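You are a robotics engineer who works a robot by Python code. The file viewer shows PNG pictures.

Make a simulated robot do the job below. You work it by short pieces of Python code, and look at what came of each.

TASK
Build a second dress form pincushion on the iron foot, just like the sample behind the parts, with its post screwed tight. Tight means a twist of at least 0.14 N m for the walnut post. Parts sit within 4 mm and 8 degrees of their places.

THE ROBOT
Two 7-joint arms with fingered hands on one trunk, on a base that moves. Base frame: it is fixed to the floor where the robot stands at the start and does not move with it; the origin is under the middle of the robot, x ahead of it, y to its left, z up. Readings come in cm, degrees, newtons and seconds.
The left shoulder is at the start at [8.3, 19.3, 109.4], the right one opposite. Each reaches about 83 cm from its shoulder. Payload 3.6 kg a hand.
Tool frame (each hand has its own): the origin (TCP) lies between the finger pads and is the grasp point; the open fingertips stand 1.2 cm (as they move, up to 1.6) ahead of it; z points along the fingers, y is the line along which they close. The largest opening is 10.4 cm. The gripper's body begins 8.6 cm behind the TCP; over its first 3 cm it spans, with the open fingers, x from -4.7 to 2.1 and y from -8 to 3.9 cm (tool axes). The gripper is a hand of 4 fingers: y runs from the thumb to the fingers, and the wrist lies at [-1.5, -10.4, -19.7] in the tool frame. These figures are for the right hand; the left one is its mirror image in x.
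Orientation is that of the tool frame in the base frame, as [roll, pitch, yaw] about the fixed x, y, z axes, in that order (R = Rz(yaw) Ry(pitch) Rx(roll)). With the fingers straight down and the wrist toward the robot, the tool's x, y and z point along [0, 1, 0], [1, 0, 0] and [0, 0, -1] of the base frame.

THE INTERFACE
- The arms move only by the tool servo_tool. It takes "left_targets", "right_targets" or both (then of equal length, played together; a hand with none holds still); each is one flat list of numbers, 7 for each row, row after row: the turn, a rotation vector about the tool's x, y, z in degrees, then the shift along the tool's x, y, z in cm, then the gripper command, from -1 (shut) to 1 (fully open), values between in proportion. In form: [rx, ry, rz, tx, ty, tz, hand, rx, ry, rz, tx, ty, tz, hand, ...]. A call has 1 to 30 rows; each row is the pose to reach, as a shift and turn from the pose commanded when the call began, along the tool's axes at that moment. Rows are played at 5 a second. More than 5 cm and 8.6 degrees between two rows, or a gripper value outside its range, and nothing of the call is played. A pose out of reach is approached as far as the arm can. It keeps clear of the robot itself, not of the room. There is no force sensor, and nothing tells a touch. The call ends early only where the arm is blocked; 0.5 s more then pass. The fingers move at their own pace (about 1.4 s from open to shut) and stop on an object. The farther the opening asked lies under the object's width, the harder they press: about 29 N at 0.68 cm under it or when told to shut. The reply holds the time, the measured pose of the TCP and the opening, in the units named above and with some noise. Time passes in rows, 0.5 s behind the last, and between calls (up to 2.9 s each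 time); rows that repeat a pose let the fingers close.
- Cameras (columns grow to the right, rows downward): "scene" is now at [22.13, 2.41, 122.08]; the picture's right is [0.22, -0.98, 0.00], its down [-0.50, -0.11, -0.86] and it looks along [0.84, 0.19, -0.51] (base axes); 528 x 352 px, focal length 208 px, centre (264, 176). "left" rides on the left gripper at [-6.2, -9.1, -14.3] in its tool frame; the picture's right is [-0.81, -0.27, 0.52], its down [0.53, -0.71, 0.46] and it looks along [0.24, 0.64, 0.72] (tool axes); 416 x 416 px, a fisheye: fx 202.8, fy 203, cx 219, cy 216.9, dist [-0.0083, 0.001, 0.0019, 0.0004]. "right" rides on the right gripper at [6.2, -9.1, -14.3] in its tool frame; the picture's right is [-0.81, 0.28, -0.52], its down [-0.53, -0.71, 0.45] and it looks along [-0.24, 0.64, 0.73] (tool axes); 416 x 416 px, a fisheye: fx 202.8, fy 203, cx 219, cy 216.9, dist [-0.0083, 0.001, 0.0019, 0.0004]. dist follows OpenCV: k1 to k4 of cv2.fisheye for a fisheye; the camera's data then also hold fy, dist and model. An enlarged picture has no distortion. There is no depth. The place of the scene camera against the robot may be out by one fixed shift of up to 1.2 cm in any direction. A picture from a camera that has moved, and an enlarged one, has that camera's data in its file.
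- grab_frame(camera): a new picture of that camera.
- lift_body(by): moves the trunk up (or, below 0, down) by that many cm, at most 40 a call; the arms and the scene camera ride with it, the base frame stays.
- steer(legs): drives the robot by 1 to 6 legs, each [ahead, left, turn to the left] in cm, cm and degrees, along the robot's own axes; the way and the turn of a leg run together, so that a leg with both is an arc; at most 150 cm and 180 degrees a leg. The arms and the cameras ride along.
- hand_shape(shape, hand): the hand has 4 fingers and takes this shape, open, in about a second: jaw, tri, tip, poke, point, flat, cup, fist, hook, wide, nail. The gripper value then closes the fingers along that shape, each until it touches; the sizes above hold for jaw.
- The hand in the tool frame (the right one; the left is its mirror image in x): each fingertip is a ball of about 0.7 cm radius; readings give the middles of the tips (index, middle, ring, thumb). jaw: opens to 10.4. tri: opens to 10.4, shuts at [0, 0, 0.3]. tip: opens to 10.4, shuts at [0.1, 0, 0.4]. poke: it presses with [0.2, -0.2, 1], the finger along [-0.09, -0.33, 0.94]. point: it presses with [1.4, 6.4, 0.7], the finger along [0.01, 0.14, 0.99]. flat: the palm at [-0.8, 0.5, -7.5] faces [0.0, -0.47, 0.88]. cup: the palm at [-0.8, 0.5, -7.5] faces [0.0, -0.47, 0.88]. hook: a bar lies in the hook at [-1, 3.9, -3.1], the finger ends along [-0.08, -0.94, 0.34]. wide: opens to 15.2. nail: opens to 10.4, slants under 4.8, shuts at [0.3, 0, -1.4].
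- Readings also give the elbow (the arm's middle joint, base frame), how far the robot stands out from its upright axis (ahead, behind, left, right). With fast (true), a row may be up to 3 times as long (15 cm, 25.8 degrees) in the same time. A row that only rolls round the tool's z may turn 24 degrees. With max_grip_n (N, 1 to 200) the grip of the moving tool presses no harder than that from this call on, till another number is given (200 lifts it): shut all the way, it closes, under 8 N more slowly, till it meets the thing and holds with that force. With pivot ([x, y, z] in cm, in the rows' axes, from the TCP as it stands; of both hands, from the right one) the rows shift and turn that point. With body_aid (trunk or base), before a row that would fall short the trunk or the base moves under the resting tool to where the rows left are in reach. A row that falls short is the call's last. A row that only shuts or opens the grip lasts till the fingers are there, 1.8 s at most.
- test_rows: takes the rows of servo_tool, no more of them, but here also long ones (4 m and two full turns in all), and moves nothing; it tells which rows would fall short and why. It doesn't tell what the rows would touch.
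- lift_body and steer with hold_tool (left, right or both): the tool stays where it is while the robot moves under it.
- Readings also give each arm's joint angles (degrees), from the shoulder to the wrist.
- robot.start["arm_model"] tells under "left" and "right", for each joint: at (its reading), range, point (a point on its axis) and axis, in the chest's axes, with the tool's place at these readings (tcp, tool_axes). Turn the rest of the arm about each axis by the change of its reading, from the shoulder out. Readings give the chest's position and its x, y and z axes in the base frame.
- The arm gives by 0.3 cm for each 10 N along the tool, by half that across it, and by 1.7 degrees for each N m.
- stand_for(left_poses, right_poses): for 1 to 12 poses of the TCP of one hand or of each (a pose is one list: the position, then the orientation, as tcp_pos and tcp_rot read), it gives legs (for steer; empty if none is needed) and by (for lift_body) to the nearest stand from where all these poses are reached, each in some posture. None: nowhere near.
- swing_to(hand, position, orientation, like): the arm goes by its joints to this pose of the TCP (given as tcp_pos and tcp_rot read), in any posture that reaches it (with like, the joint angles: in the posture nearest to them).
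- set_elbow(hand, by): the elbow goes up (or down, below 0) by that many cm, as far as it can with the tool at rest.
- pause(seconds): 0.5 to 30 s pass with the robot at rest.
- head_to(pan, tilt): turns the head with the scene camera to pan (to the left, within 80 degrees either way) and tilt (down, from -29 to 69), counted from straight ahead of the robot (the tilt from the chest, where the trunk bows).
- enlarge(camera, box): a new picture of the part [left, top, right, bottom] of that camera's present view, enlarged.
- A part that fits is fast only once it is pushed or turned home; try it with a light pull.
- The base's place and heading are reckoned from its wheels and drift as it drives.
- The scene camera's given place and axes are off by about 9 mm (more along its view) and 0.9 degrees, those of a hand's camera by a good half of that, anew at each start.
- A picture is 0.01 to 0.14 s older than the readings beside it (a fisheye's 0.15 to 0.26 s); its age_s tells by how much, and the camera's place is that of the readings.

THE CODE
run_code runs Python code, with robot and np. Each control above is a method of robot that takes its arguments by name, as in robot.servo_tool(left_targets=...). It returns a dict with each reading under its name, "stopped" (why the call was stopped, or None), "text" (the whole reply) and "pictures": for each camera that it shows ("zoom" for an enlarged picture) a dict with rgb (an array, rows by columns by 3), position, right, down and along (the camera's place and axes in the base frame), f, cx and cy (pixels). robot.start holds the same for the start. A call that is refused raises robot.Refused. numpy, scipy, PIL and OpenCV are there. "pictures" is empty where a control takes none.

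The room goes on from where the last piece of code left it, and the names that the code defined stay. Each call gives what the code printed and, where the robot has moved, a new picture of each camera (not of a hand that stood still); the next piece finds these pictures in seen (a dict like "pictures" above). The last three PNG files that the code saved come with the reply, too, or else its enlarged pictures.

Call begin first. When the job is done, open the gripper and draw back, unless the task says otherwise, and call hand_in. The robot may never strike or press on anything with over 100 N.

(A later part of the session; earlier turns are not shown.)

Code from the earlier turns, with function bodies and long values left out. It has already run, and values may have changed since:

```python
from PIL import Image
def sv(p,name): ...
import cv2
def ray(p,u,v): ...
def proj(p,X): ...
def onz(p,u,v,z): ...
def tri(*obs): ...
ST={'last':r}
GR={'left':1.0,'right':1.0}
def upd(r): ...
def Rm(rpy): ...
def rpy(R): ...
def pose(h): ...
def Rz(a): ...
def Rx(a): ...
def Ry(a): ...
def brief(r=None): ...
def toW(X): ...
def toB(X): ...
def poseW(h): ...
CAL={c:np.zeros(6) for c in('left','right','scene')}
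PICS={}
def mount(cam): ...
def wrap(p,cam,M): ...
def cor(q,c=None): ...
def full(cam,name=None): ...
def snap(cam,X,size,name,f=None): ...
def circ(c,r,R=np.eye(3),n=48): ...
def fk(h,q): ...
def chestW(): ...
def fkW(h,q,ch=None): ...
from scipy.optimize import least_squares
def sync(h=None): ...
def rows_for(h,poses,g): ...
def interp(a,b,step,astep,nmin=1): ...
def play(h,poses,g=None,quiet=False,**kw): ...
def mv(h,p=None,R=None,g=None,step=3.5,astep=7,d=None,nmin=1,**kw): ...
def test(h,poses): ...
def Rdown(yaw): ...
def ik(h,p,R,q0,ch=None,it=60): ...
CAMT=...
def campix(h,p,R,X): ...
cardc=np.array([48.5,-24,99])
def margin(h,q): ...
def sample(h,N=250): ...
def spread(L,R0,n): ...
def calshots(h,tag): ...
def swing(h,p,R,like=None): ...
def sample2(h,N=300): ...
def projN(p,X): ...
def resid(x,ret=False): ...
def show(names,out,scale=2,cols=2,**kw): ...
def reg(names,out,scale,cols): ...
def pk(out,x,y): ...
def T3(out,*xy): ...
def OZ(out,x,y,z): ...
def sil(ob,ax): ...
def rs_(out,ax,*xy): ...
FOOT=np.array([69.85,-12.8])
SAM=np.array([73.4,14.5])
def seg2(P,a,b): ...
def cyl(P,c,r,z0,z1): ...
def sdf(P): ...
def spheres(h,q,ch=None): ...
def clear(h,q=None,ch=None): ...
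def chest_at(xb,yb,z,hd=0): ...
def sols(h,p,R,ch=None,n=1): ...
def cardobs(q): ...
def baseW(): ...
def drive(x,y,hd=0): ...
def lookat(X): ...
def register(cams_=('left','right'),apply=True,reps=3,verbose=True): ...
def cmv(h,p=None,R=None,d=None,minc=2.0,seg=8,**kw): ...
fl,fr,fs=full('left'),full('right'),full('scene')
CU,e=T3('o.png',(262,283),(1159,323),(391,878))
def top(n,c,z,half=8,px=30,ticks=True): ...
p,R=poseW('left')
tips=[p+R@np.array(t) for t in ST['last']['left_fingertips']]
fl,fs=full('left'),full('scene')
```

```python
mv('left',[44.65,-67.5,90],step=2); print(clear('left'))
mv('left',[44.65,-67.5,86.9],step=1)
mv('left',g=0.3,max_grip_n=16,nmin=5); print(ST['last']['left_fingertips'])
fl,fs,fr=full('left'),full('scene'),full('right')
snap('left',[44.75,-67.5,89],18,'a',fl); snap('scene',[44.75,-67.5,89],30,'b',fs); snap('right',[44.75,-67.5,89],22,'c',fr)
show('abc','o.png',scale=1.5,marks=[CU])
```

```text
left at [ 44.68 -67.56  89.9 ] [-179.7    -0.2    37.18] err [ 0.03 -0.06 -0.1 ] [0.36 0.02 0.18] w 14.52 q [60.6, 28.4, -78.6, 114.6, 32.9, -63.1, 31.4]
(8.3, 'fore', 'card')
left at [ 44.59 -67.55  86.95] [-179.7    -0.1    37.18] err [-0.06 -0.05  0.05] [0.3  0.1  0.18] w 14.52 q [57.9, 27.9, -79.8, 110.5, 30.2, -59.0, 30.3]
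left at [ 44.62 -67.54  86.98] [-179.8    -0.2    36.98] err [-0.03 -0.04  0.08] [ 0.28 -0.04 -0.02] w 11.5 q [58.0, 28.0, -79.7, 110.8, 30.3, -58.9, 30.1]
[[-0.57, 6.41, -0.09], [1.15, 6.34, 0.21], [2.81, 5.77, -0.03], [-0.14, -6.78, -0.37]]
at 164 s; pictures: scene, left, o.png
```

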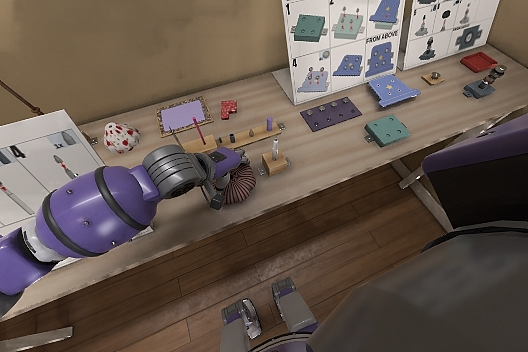

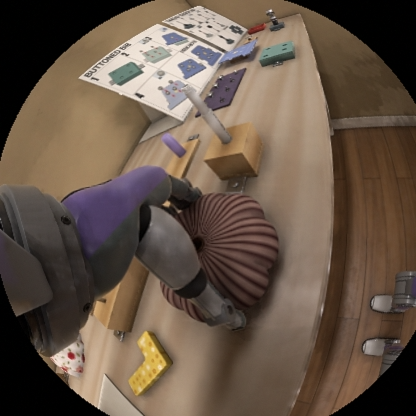

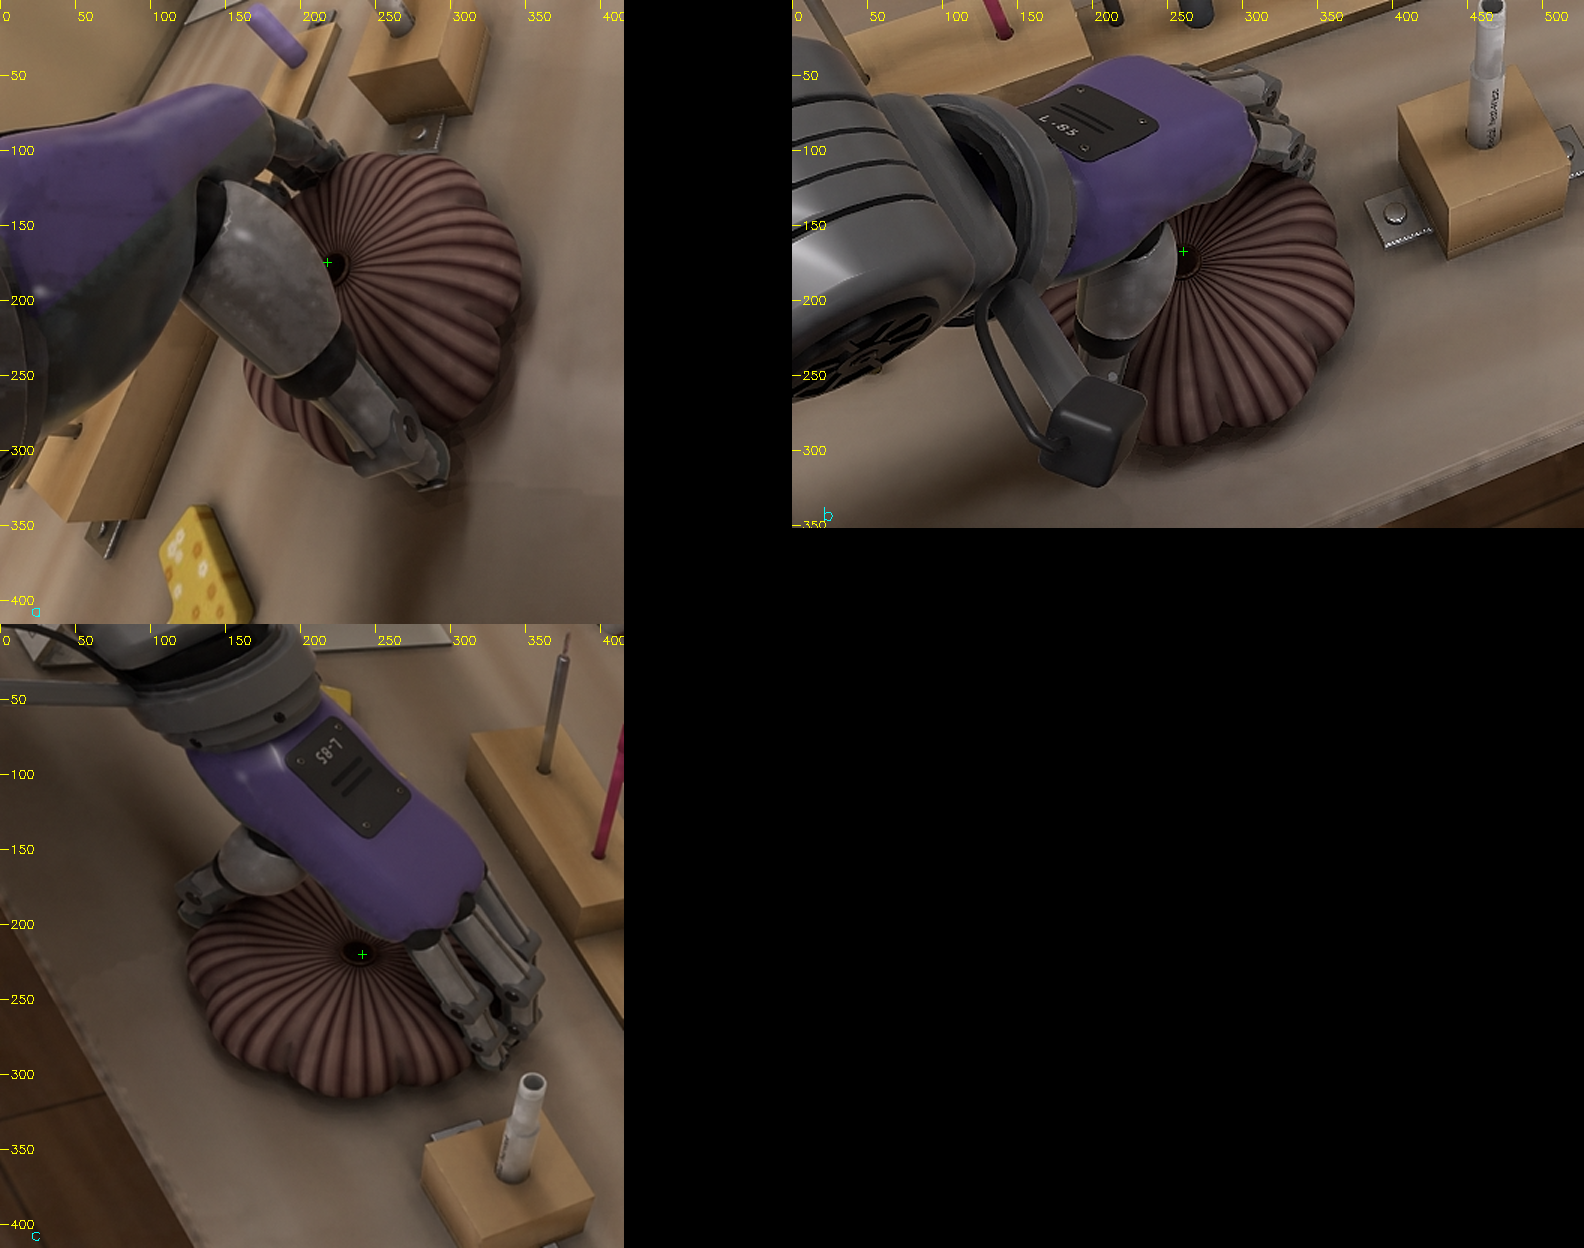

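```python
def own(h,name,X=(0,0,0),size=16):
    """zoom of the hand's own camera, with the camera pose expressed in the tool frame"""
    f=full(h); t,Rc=CAMT[h]; q=dict(PICS['l0' if h=='left' else 'r0']); q['position']=t+CAL[h][:3]; q['right'],q['down'],q['along']=Rc.T
    u,v=proj(q,np.array(X,float)); hw=max(size/np.linalg.norm(np.array(X)-t)*203/2,20)
    z=robot.enlarge(camera=h,box=[int(round(x)) for x in(u-hw,v-hw,u+hw,v+hw)])['pictures']['zoom']
    w=wrap(z,h,f['M']); PICS[name+'W']=w; p,R=poseW(h); k=dict(w); k['position']=R.T@(w['position']-p)
    for a in('right','down','along'): k[a]=R.T@w[a]
    PICS[name]=k; return k
own('left','c0',(0,0,-1))
mv('left',d=[0,0,3],step=0.8); print(ST['last']['left_fingertips'])
own('left','c1',(0,0,-1))
show(['c0','c1'],'o.png',scale=1.75)
```

```text
left at [ 44.75 -67.49  89.78] [180.    -0.1   36.98] err [ 0.1   0.01 -0.12] [ 0.06 -0.08 -0.02] w 11.39 q [60.8, 28.7, -79.2, 114.4, 32.8, -62.1, 31.5]
[[-0.71, 6.29, 0.1], [1.17, 6.15, 0.1], [2.65, 5.72, -0.04], [0.15, -6.95, -0.34]]
at 165 s; pictures: scene, left, o.png
```

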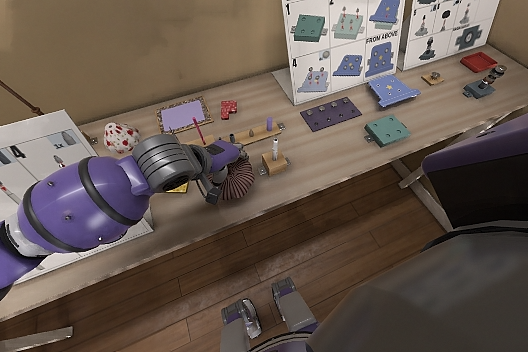

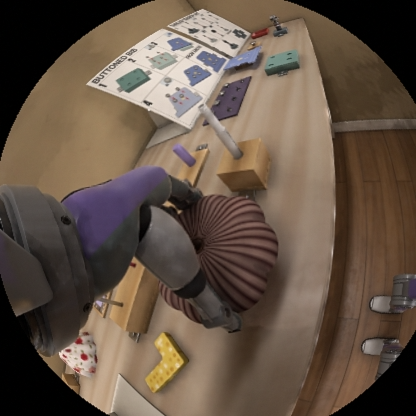

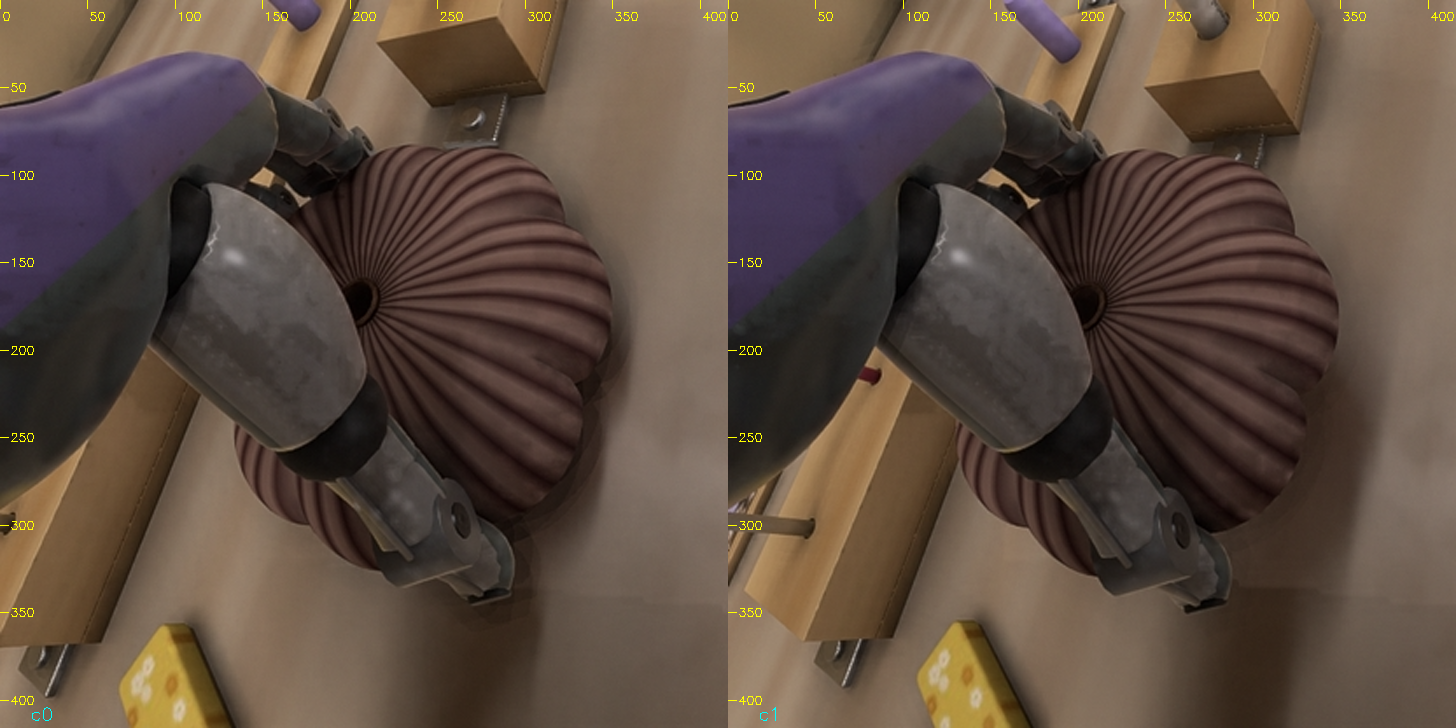

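```python
cmv('left',[44.7,-67.5,105],step=2.5); cmv('left',[50,-58,123],Rdown(-60),step=2.5)
own('left','c2',(0,0,-1)); print(ST['last']['left_fingertips'])
p,R=poseW('left'); lookat(p); snap('scene',p,24,'b')
show(['c1','c2','b'],'o.png',scale=1.5)
```

```text
left at [ 44.7  -67.49 105.  ] [180.    -0.1   36.98] err [-0.    0.01 -0.  ] [ 0.06 -0.08 -0.02] w 11.54 q [75.9, 27.1, -68.7, 126.0, 50.9, -80.3, 36.1] clear (11.9, 'fore', 'card')
left at [ 49.98 -57.96 122.99] [179.9    0.2   29.88] err [-0.02  0.04 -0.01] [-0.19  0.12 -0.12] w 11.64 q [94.8, 36.0, -49.8, 112.9, 87.3, -88.9, 13.4] clear (17.1, 'upper', 'card')
[[-0.59, 6.18, -0.01], [1.13, 6.15, 0.21], [2.71, 5.72, 0.1], [-0.03, -6.89, -0.42]]
at 172 s; pictures: scene, left, o.png
```

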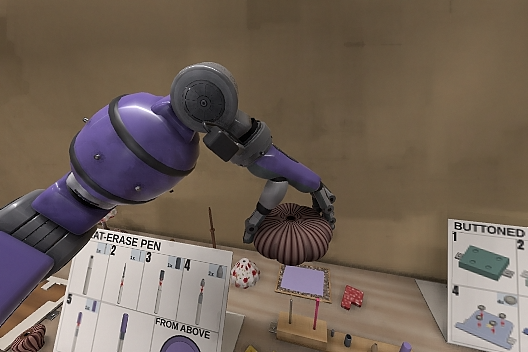

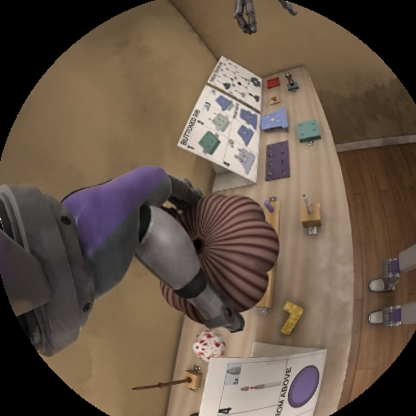

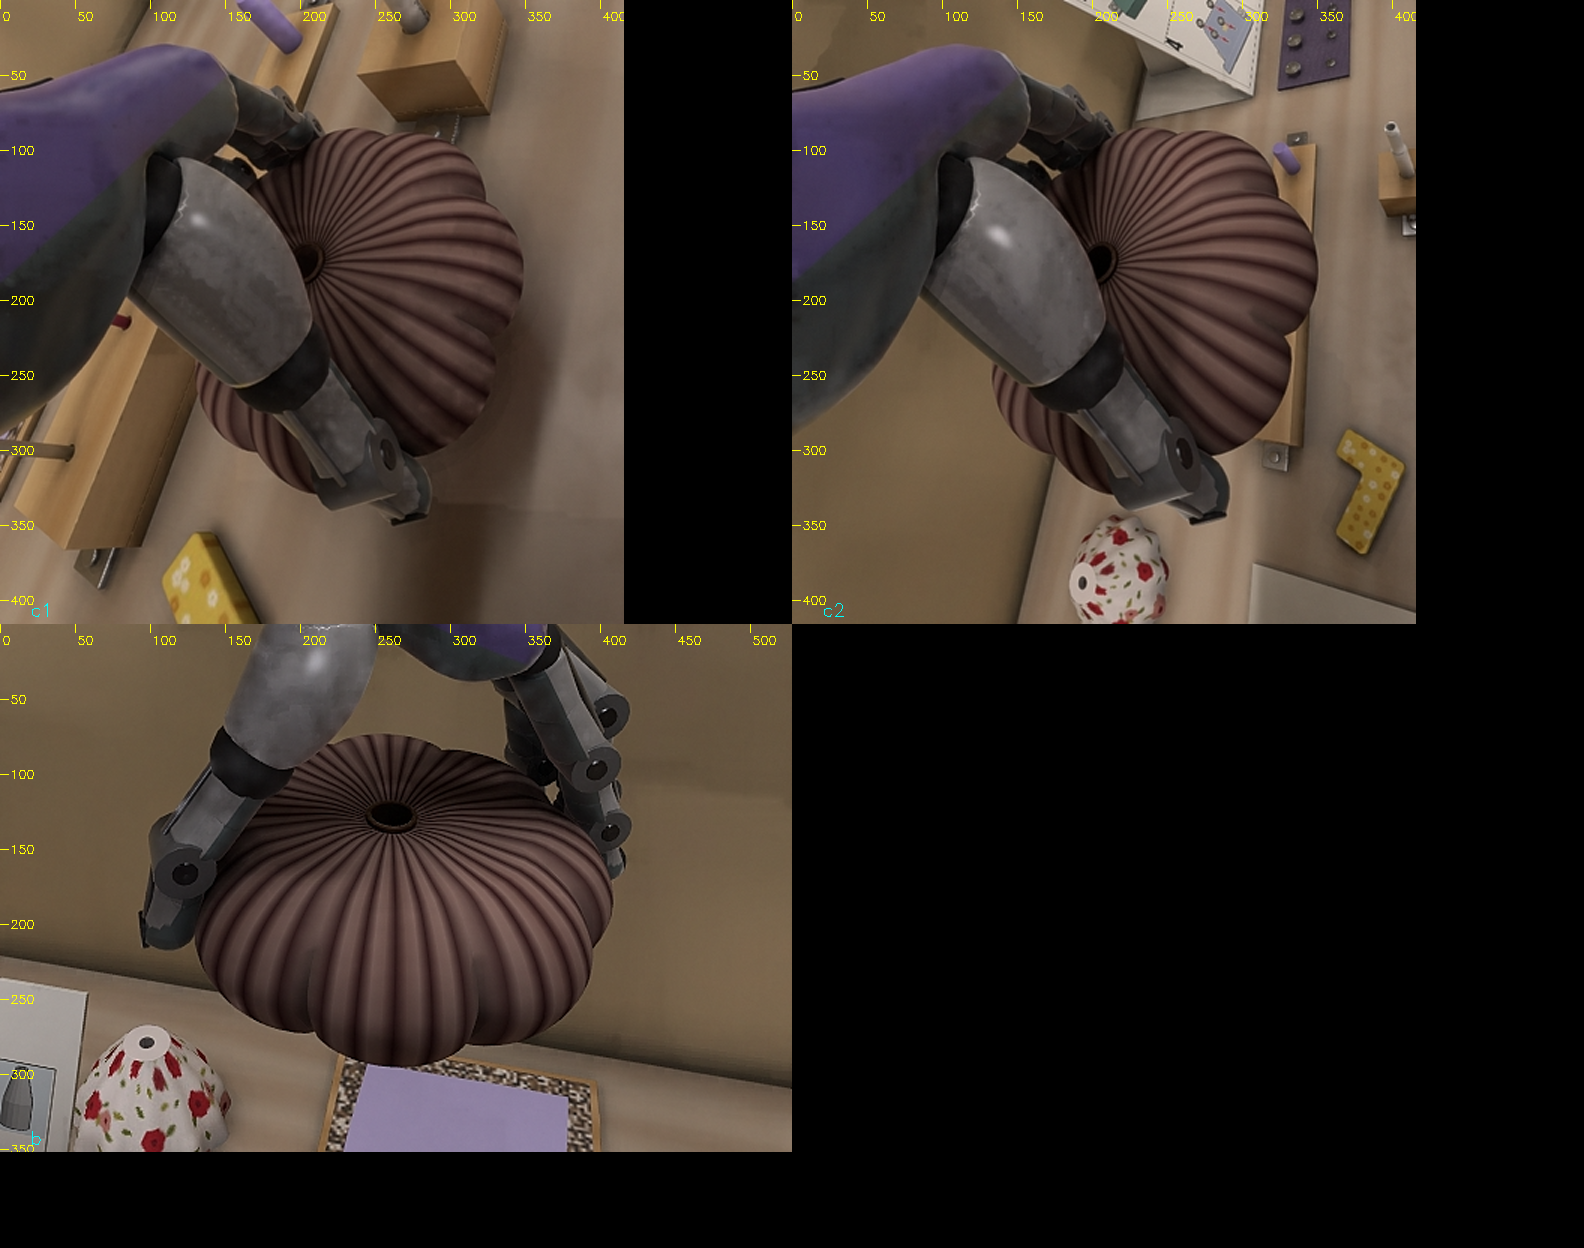

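```python
drive(11,-20); lookat(cardc); register(('left','right','scene'),True,reps=1)
upd(robot.head_to(pan=0,tilt=69)); upd(robot.pause(seconds=0.5)); fs=full('scene','dn'); fr=full('right','rr')
show(['dn','rr'],'o.png',scale=1.5,curves=[[[x,y,z] for y in(-45,-30,-20,-10,5)] for x,z in((35,85.2),(25,85.2))]); brief(); print(baseW(),fs['position'])
```

```text
stopped None
base [ 10.9  -21.13  -0.52]
left 26 [-0.08 -0.89 -0.01  0.02 -0.   -0.26] 0.06
right 47 [-0.15 -0.87 -0.11 -0.11  0.07 -0.19] 0.07
scene 45 [-0.03 -0.78 -0.08 -0.04  0.12 -0.19] 0.06
registered 3 [-0.09 -0.84 -0.07 -0.04  0.06 -0.21]
t 181.9 stopped None
left [108.63, -13.57, 122.95] [180.0, 0.0, 69.2] w 11.59 wide q [94.8, 36.0, -49.9, 113.0, 87.2, -88.9, 13.5] el [78.99, 3.23, 126.06]
right [129.52, -55.8, 130.89] [180.0, -0.2, 159.0] w 10.41 jaw q [34.5, 83.5, 32.9, 103.0, 106.1, -107.1, -8.6] el [114.98, -77.87, 127.29]
base [78.87, -43.02, 38.9] chest [79.56, -42.23, 128.8] trunk [-50.6, 3.1]
[ 10.97 -20.43  -0.31] [ 21.04 -21.2  135.58]
at 182 s; pictures: scene, right, left, o.png
```

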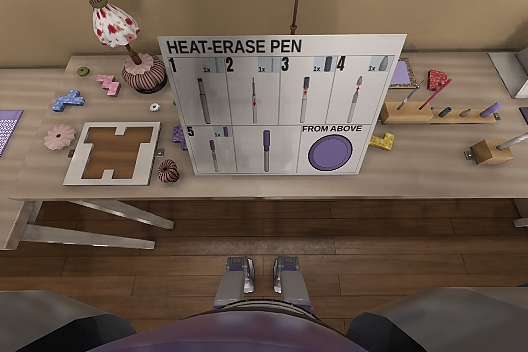

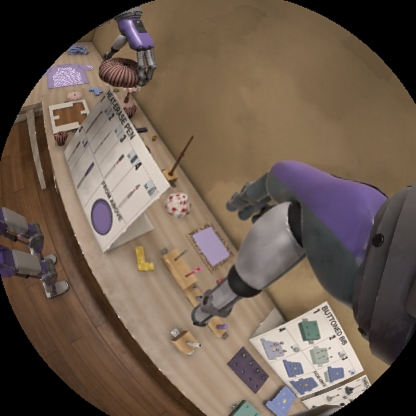

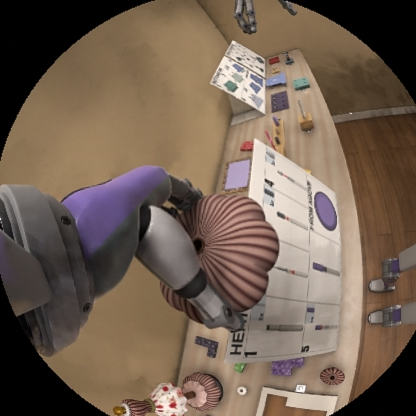

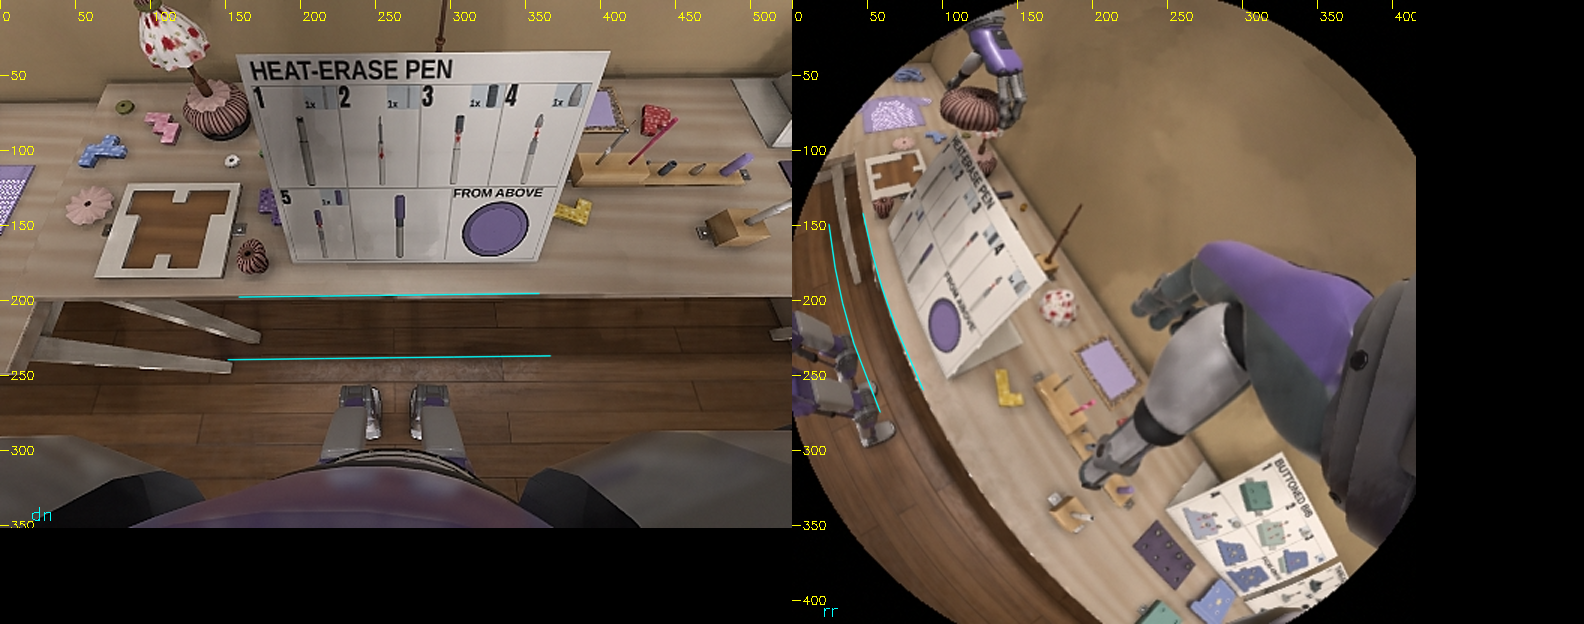

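```python
def sols(h,p,R,ch=None,n=1,seeds=None):
    out=[]
    for s in seeds or[[120,35,-70,70,80,-80,30],[90,35,-70,70,90,-60,-30],[60,35,-10,70,70,-60,0]]:
        q,e=ik(h,p,R,np.array(s),ch,it=30)
        if e<2e-3: out.append((clear(h,q,ch),round(margin(h,q)),np.round(q).astype(int).tolist()))
    return out
for xb,yb,z in[(21,-20,128.8),(21,-10,128.8),(21,-15,123),(21,0,128.8)]:
    print('==',xb,yb,z); ch=chest_at(xb,yb,z)
    for s in sols('left',[*FOOT,88],Rdown(-90),ch): print(s)
    for yaw in(-110,-60,0,60): print('screw L',yaw,sols('left',[*FOOT,111],Rdown(yaw),ch)[:1],'R',sols('right',[*FOOT,111],Rdown(-yaw),ch)[:1])
```

```text
== 21 -20 128.8
((4.0, 'cam', 'card'), 54, [72, 31, -77, 71, 101, -58, -64])
((4.0, 'cam', 'card'), 54, [70, 31, -74, 71, 98, -59, -64])
((1.6, 'fore', 'card'), 36, [53, 21, -39, 70, 72, -79, -66])
screw L -110 [((5.4, 'wrist', 'wall'), 25, [92, 30, -67, 73, 111, -90, -66])] R [((5.4, 'wrist', 'wall'), 32, [95, 10, -71, 62, 107, -83, -59])]
screw L -60 [((10.2, 'hand', 'wall'), 43, [93, 44, -73, 101, 88, -64, -5])] R [((9.3, 'upper', 'card'), 45, [97, 22, -79, 92, 79, -63, 10])]
screw L 0 [((10.3, 'hand', 'wall'), 30, [103, 37, -87, 114, 56, -84, 77])] R [((10.3, 'hand', 'wall'), 27, [106, 12, -90, 97, 57, -88, 86])]
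screw L 60 [((11.9, 'cam', 'wall'), 1, [108, 18, -93, 95, 69, -114, 131])] R [((11.9, 'cam', 'wall'), 1, [108, -9, -94, 68, 70, -114, 130])]
== 21 -10 128.8
((3.6, 'fore', 'sample'), 42, [74, 19, -81, 66, 96, -54, -55])
((3.5, 'fore', 'sample'), 41, [72, 18, -77, 66, 93, -56, -55])
((3.6, 'fore', 'card'), 33, [57, 10, -46, 66, 67, -74, -59])
screw L -110 [((5.4, 'wrist', 'wall'), 30, [94, 17, -70, 67, 108, -85, -60])] R [((5.4, 'wrist', 'wall'), 28, [93, 24, -69, 71, 109, -87, -63])]
screw L -60 [((10.2, 'hand', 'wall'), 48, [96, 29, -77, 96, 81, -63, 7])] R [((9.3, 'upper', 'card'), 45, [94, 37, -75, 99, 85, -64, 1])]
screw L 0 [((10.3, 'hand', 'wall'), 28, [105, 20, -89, 104, 56, -87, 85])] R [((10.3, 'hand', 'wall'), 29, [104, 30, -88, 110, 56, -86, 81])]
screw L 60 [((11.9, 'cam', 'wall'), 1, [109, 0, -94, 78, 71, -114, 132])] R [((11.9, 'cam', 'wall'), 1, [109, 10, -94, 88, 70, -114, 132])]
== 21 -15 123
((2.4, 'fore', 'sample'), 54, [83, 31, -77, 83, 95, -59, -48])
((2.3, 'fore', 'sample'), 54, [81, 31, -74, 83, 93, -61, -48])
((3.5, 'fore', 'sample'), 33, [62, 20, -42, 83, 71, -82, -51])
screw L -110 [((5.4, 'wrist', 'wall'), 24, [103, 25, -65, 76, 111, -91, -55])] R [((3.8, 'upper', 'card'), 26, [104, 18, -66, 73, 110, -89, -53])]
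screw L -60 [((10.2, 'hand', 'wall'), 42, [106, 37, -70, 102, 88, -71, 6])] R [((5.2, 'upper', 'card'), 44, [107, 30, -72, 100, 85, -70, 10])]
screw L 0 [((10.3, 'hand', 'wall'), 22, [116, 29, -82, 112, 63, -93, 81])] R [((9.3, 'upper', 'card'), 21, [116, 21, -83, 107, 63, -94, 83])]
screw L 60 [((11.9, 'cam', 'wall'), 3, [128, 9, -99, 90, 84, -112, 134])] R [((11.9, 'cam', 'wall'), 1, [127, 2, -97, 82, 83, -114, 134])]
== 21 0 128.8
((3.2, 'fore', 'sample'), 25, [76, 2, -83, 51, 95, -52, -53])
((3.2, 'fore', 'sample'), 25, [74, 2, -79, 51, 91, -54, -53])
((3.7, 'fore', 'sample'), 19, [62, -4, -51, 51, 65, -67, -56])
screw L -110 [((5.4, 'wrist', 'wall'), 23, [96, 0, -72, 52, 106, -81, -59])] R [((5.4, 'wrist', 'wall'), 22, [91, 36, -66, 73, 112, -93, -71])]
screw L -60 [((10.2, 'hand', 'wall'), 36, [98, 13, -81, 85, 78, -62, 13])] R [((10.2, 'hand', 'wall'), 44, [92, 51, -71, 100, 93, -65, -13])]
screw L 0 [((10.3, 'hand', 'wall'), 25, [106, 2, -90, 87, 57, -87, 87])] R [((10.3, 'hand', 'wall'), 28, [102, 47, -85, 116, 57, -81, 71])]
screw L 60 [((11.9, 'cam', 'wall'), 2, [107, -21, -92, 49, 66, -113, 125])] R [((11.9, 'cam', 'wall'), 1, [107, 28, -92, 101, 65, -114, 127])]
at 182 s; pictures: none, as the robot has not moved
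```

```python
drive(21,-20); lookat([55,-24,105]); register(('left','right','scene'),True,reps=1)
cmv('right',[66,-58,120],Rdown(45))
cmv('right',[70,-56,106],Rdown(45))
print(toW(ST['last']['right_elbow']))
cmv('left',[70,-8,122],Rdown(-80),step=2.5)
fl,fr=full('left'),full('right'); snap('right',[*FOOT,91],16,'a',fr); snap('left',[*FOOT,91],16,'b',fl)
show('ab','o.png',scale=1.75,marks=[[*FOOT,93.04]])
```

```text
stopped None
base [ 20.87 -19.99   0.39]
left 38 [-0.18  0.07 -0.05  0.12  0.1  -0.07] 0.06
right 42 [-0.12 -0.06 -0.03 -0.01 -0.07  0.02] 0.05
scene 43 [-0.03  0.05 -0.04 -0.03  0.08 -0.04] 0.07
registered 3 [-0.11  0.02 -0.04  0.03  0.04 -0.03]
right at [ 66.12 -58.01 119.9 ] [180.     0.   134.92] err [ 0.12 -0.01 -0.1 ] [ 0.   -0.   -0.08] w 10.41 q [-7.2, 110.5, 23.0, 90.1, 133.3, -61.6, -43.0] clear (13.8, 'hand', 'wall')
right at [ 70.01 -56.09 105.96] [-179.9    -0.1   134.92] err [ 0.01 -0.09 -0.04] [ 0.    0.14 -0.08] w 10.41 q [-35.8, 114.6, 29.3, 87.8, 139.0, -40.8, -53.2] clear (9.7, 'hand', 'wall')
[ 36.55 -66.73 135.33]
left at [ 70.09  -7.97 122.  ] [179.8    0.4   10.32] err [ 0.09  0.03 -0.  ] [-0.27  0.36  0.32] w 11.62 q [93.3, 36.2, -46.3, 85.9, 98.3, -94.9, -29.9] clear (10.4, 'wrist', 'wall')
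at 194 s; pictures: scene, right, left, o.png
```

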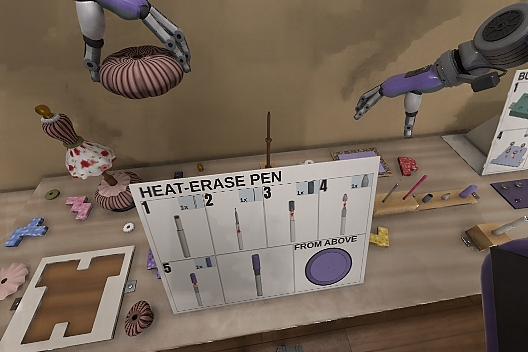

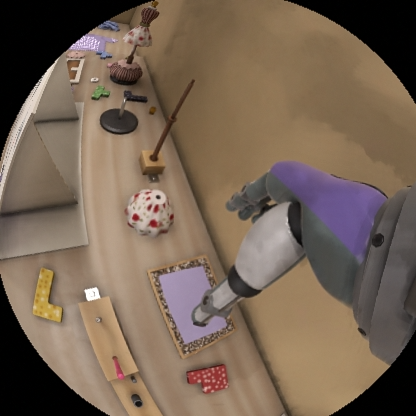

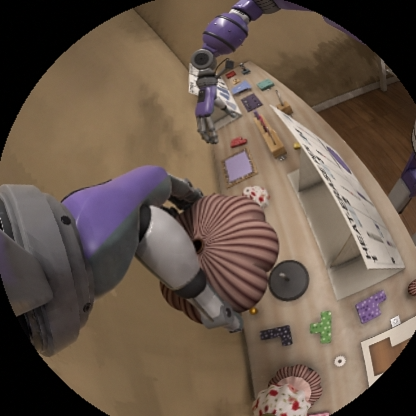

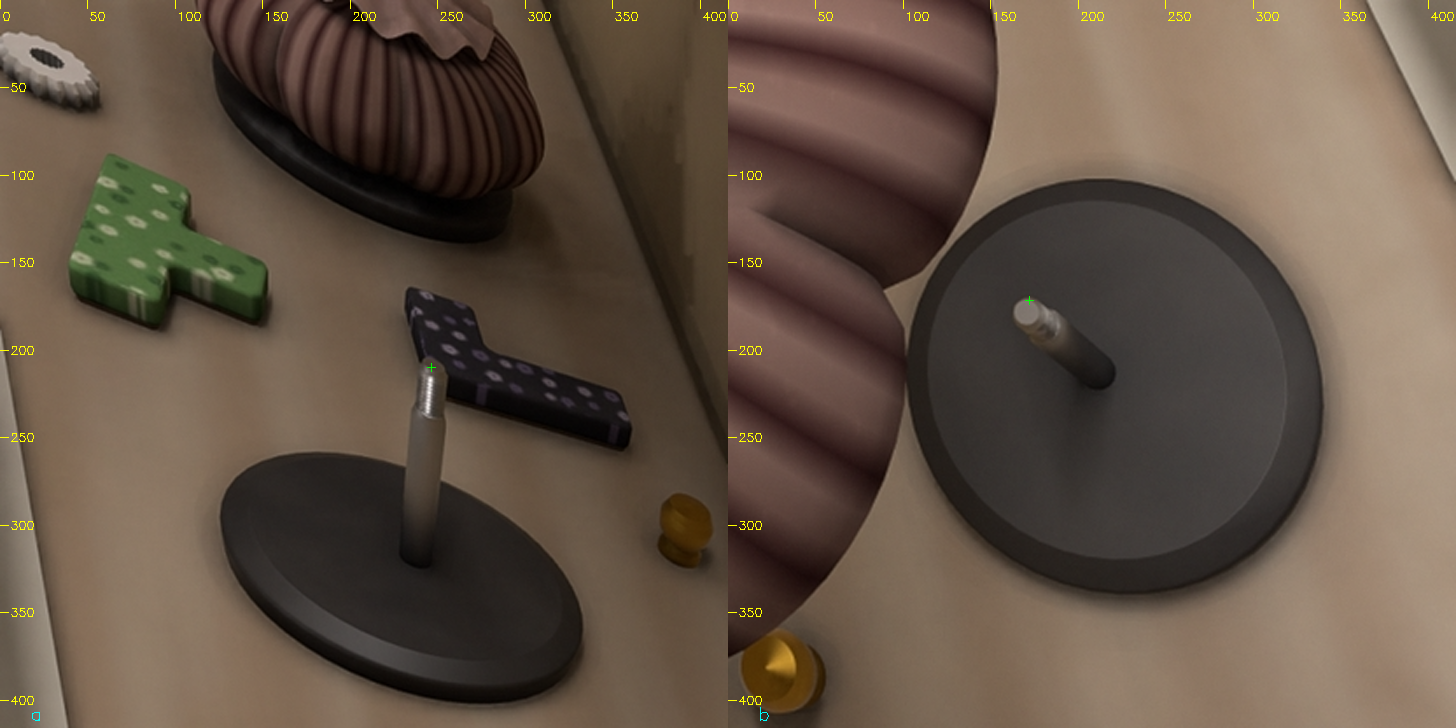

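```python
ST_=T3('o.png',(431,364),(1029,314)); print(ST_,T3('o.png',(417,558),(1099,373)))
print('stud r',rs_('o.png',ST_[0],(417,385),(444,385),(410,440),(443,445)),'shoulder z',rs_('o.png',ST_[0],(413,413),(445,417)))
cmv('left',[69.9,-12.6,116],Rdown(-87),step=2.5)
cmv('left',[69.9,-12.6,99],Rdown(-87),step=2,seg=5)
print(toW(ST['last']['left_elbow']))
fr=full('right'); snap('right',[*FOOT,97],18,'a',fr); own('left','c3',(0,0,-2.5),6)
show(['a','c3'],'o.png',scale=1.9)
```

```text
(array([ 69.94, -12.51,  92.94]), array([0.04, 0.04])) (array([ 70.  , -12.54,  86.16]), array([0.03, 0.03]))
stud r [[-0.35, 92.12], [0.36, 92.46], [-0.41, 90.27], [0.5, 90.53]] shoulder z [[-0.39, 91.19], [0.47, 91.47]]
left at [ 69.98 -12.58 115.96] [180.     0.2    3.32] err [ 0.08  0.02 -0.04] [-0.01  0.2   0.32] w 11.62 q [87.3, 31.4, -49.1, 86.6, 95.3, -90.5, -35.3] clear (9.2, 'wrist', 'wall')
left at [ 69.89 -12.62  99.05] [179.9    0.2    3.42] err [-0.01 -0.02  0.05] [-0.11  0.19  0.42] w 11.62 q [69.9, 32.8, -54.0, 85.4, 86.9, -75.9, -47.0] clear (5.3, 'cam', 'card')
[ 47.46  14.47 114.6 ]
at 199 s; pictures: scene, left, o.png
```

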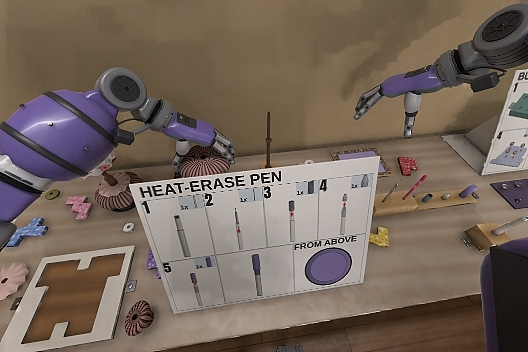

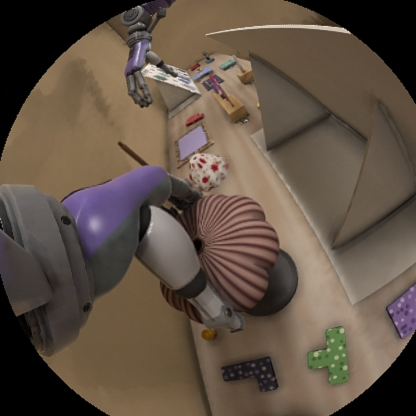

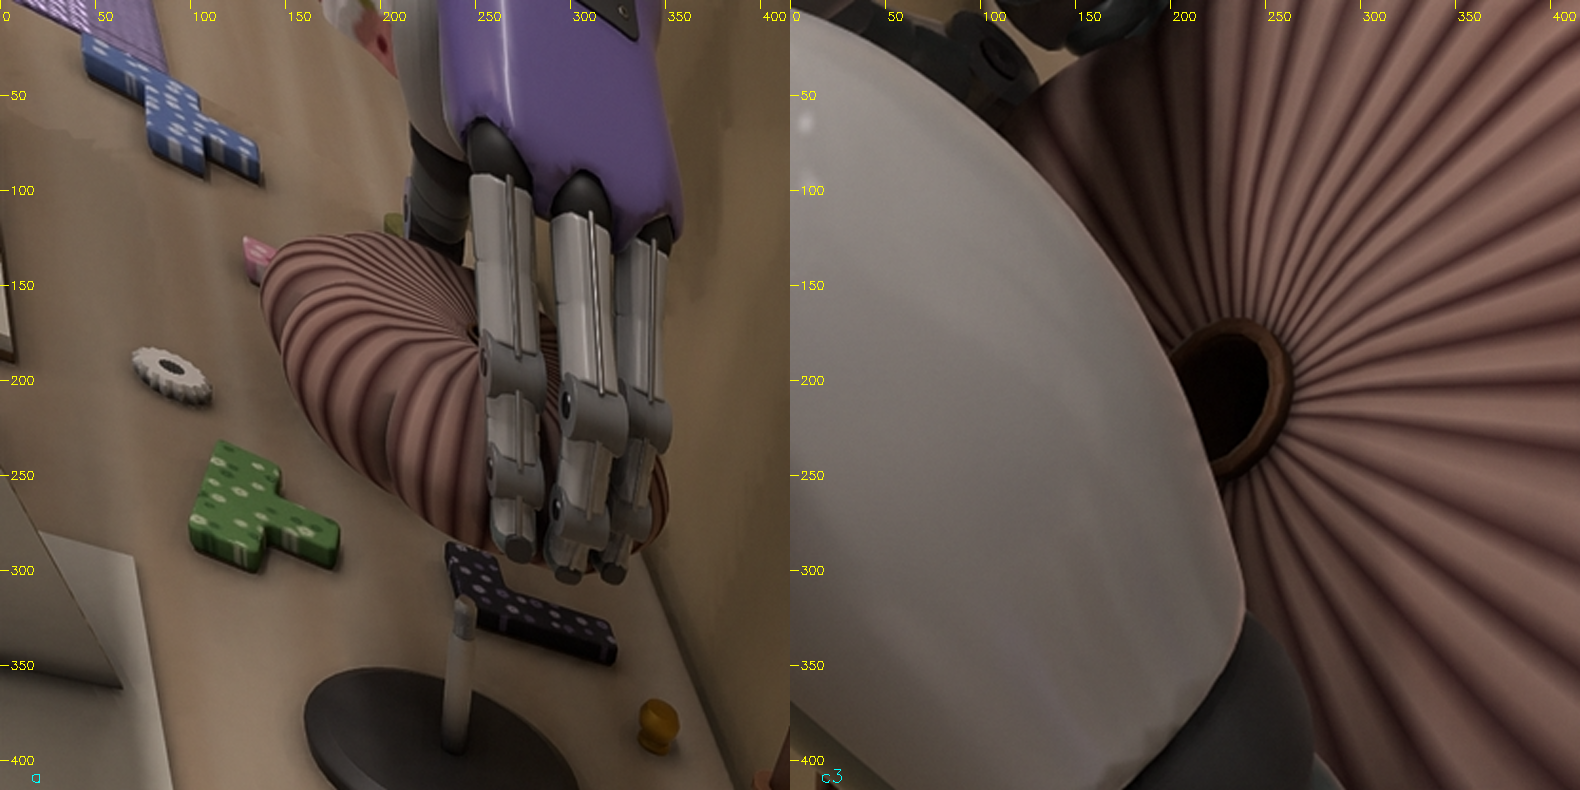

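```python
def fitc(obs,z):
    P=np.array([onz(*o,z)[:2] for o in obs]); s=least_squares(lambda x:np.linalg.norm(P-x[:2],axis=1)-x[2],np.r_[P.mean(0),0.6]); return s.x,np.abs(s.fun).max()
ring=[pk('o.png',*a) for a in[(1172,348),(1200,326),(1235,317),(1275,332),(1293,380),(1280,432),(1248,469),(1218,481)]]
for z in(-2.9,-2.7): print(z,fitc(ring,z))
lookat([*FOOT,100]); fs=full('scene'); snap('scene',[*FOOT,98],24,'b',fs); p,R=poseW('left')
c=fitc(ring,-2.85)[0]; Hc=p+R@np.array([c[0],c[1],-2.85]); print('hole',Hc)
show(['b'],'o2.png',scale=2.5,marks=[ST_[0]],curves=[circ(Hc,c[2]),circ(Hc-[0,0,2.25],6.15)])
show(['a'],'o3.png',scale=2.5,marks=[ST_[0]],curves=[circ(Hc,c[2]),circ(Hc-[0,0,2.25],6.15)])
```

```text
-2.9 (array([-0.38, -0.86,  0.75]), np.float64(0.036507285324619665))
-2.7 (array([-0.27, -0.71,  0.76]), np.float64(0.03712900130253416))
hole [ 69.49 -11.83 101.94]
at 201 s; pictures: scene, o2.png, o3.png
```

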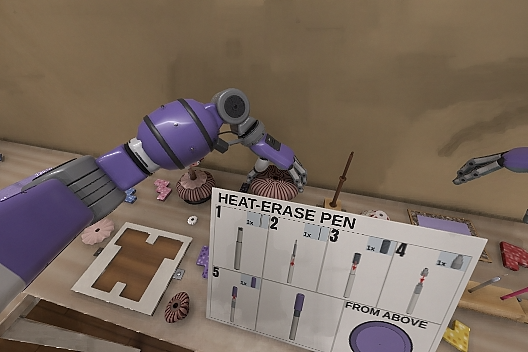

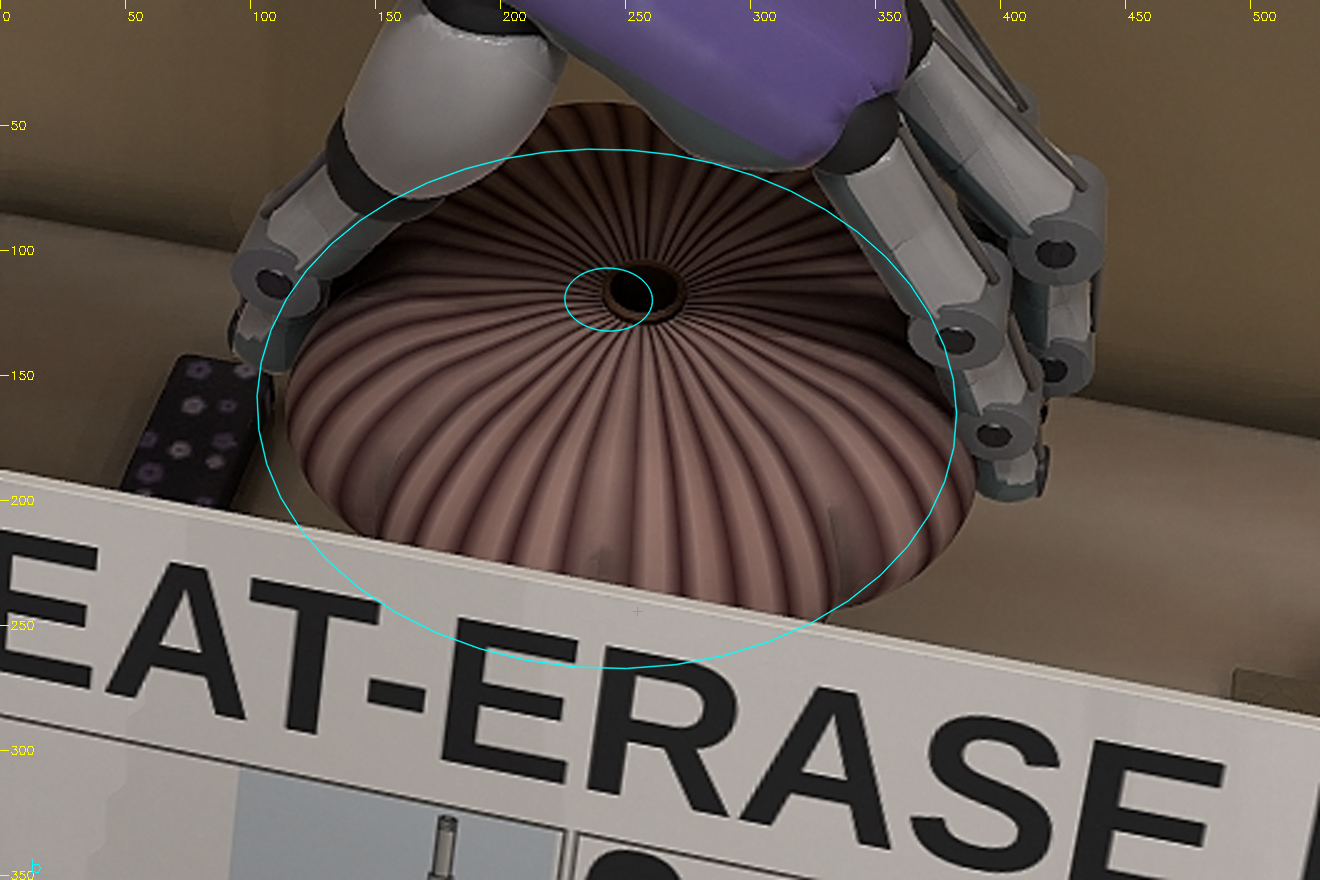

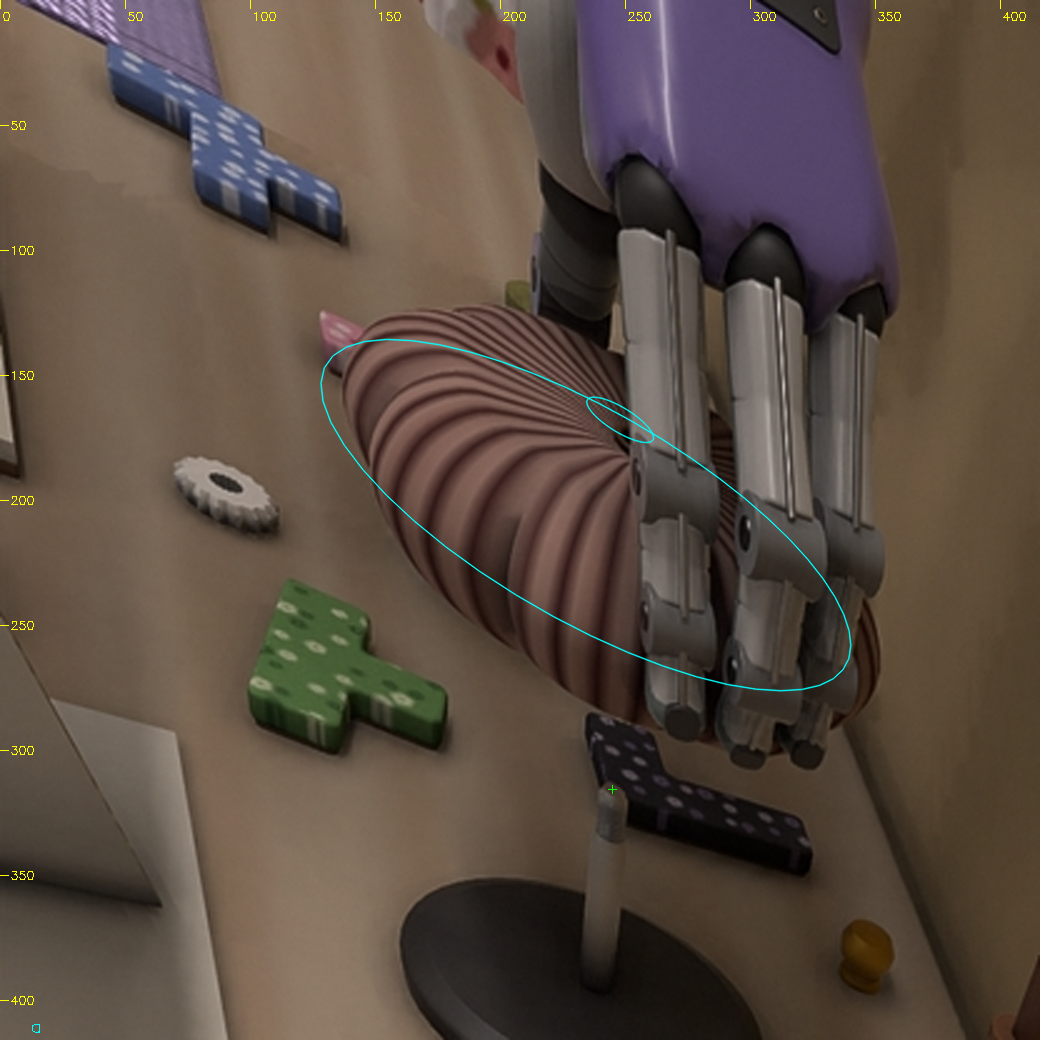

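```python
uv=proj(PICS['c3'],[c[0],c[1],-2.85])
Hc,e=tri((PICS['c3W'],*uv),pk('o2.png',643,291)); print(Hc,e,'tool',R.T@(Hc-p))
prof=[(5.2,-0.05),(6.0,-1.2),(6.2,-2.0),(5.9,-3.0),(5,-3.8)]
show(['b'],'o2.png',scale=2,marks=[ST_[0]],curves=[circ(Hc,0.78),circ(Hc-[0,0,1.9],6.1)])
show(['a'],'o3.png',scale=2.5,marks=[ST_[0]],curves=[circ(Hc,0.78),circ(Hc-[0,0,1.9],6.1)])
```

```text
[ 69.96 -12.27 101.5 ] [0.2 0.2] tool [ 0.09 -0.36 -2.41]
at 201 s; pictures: o2.png, o3.png
```

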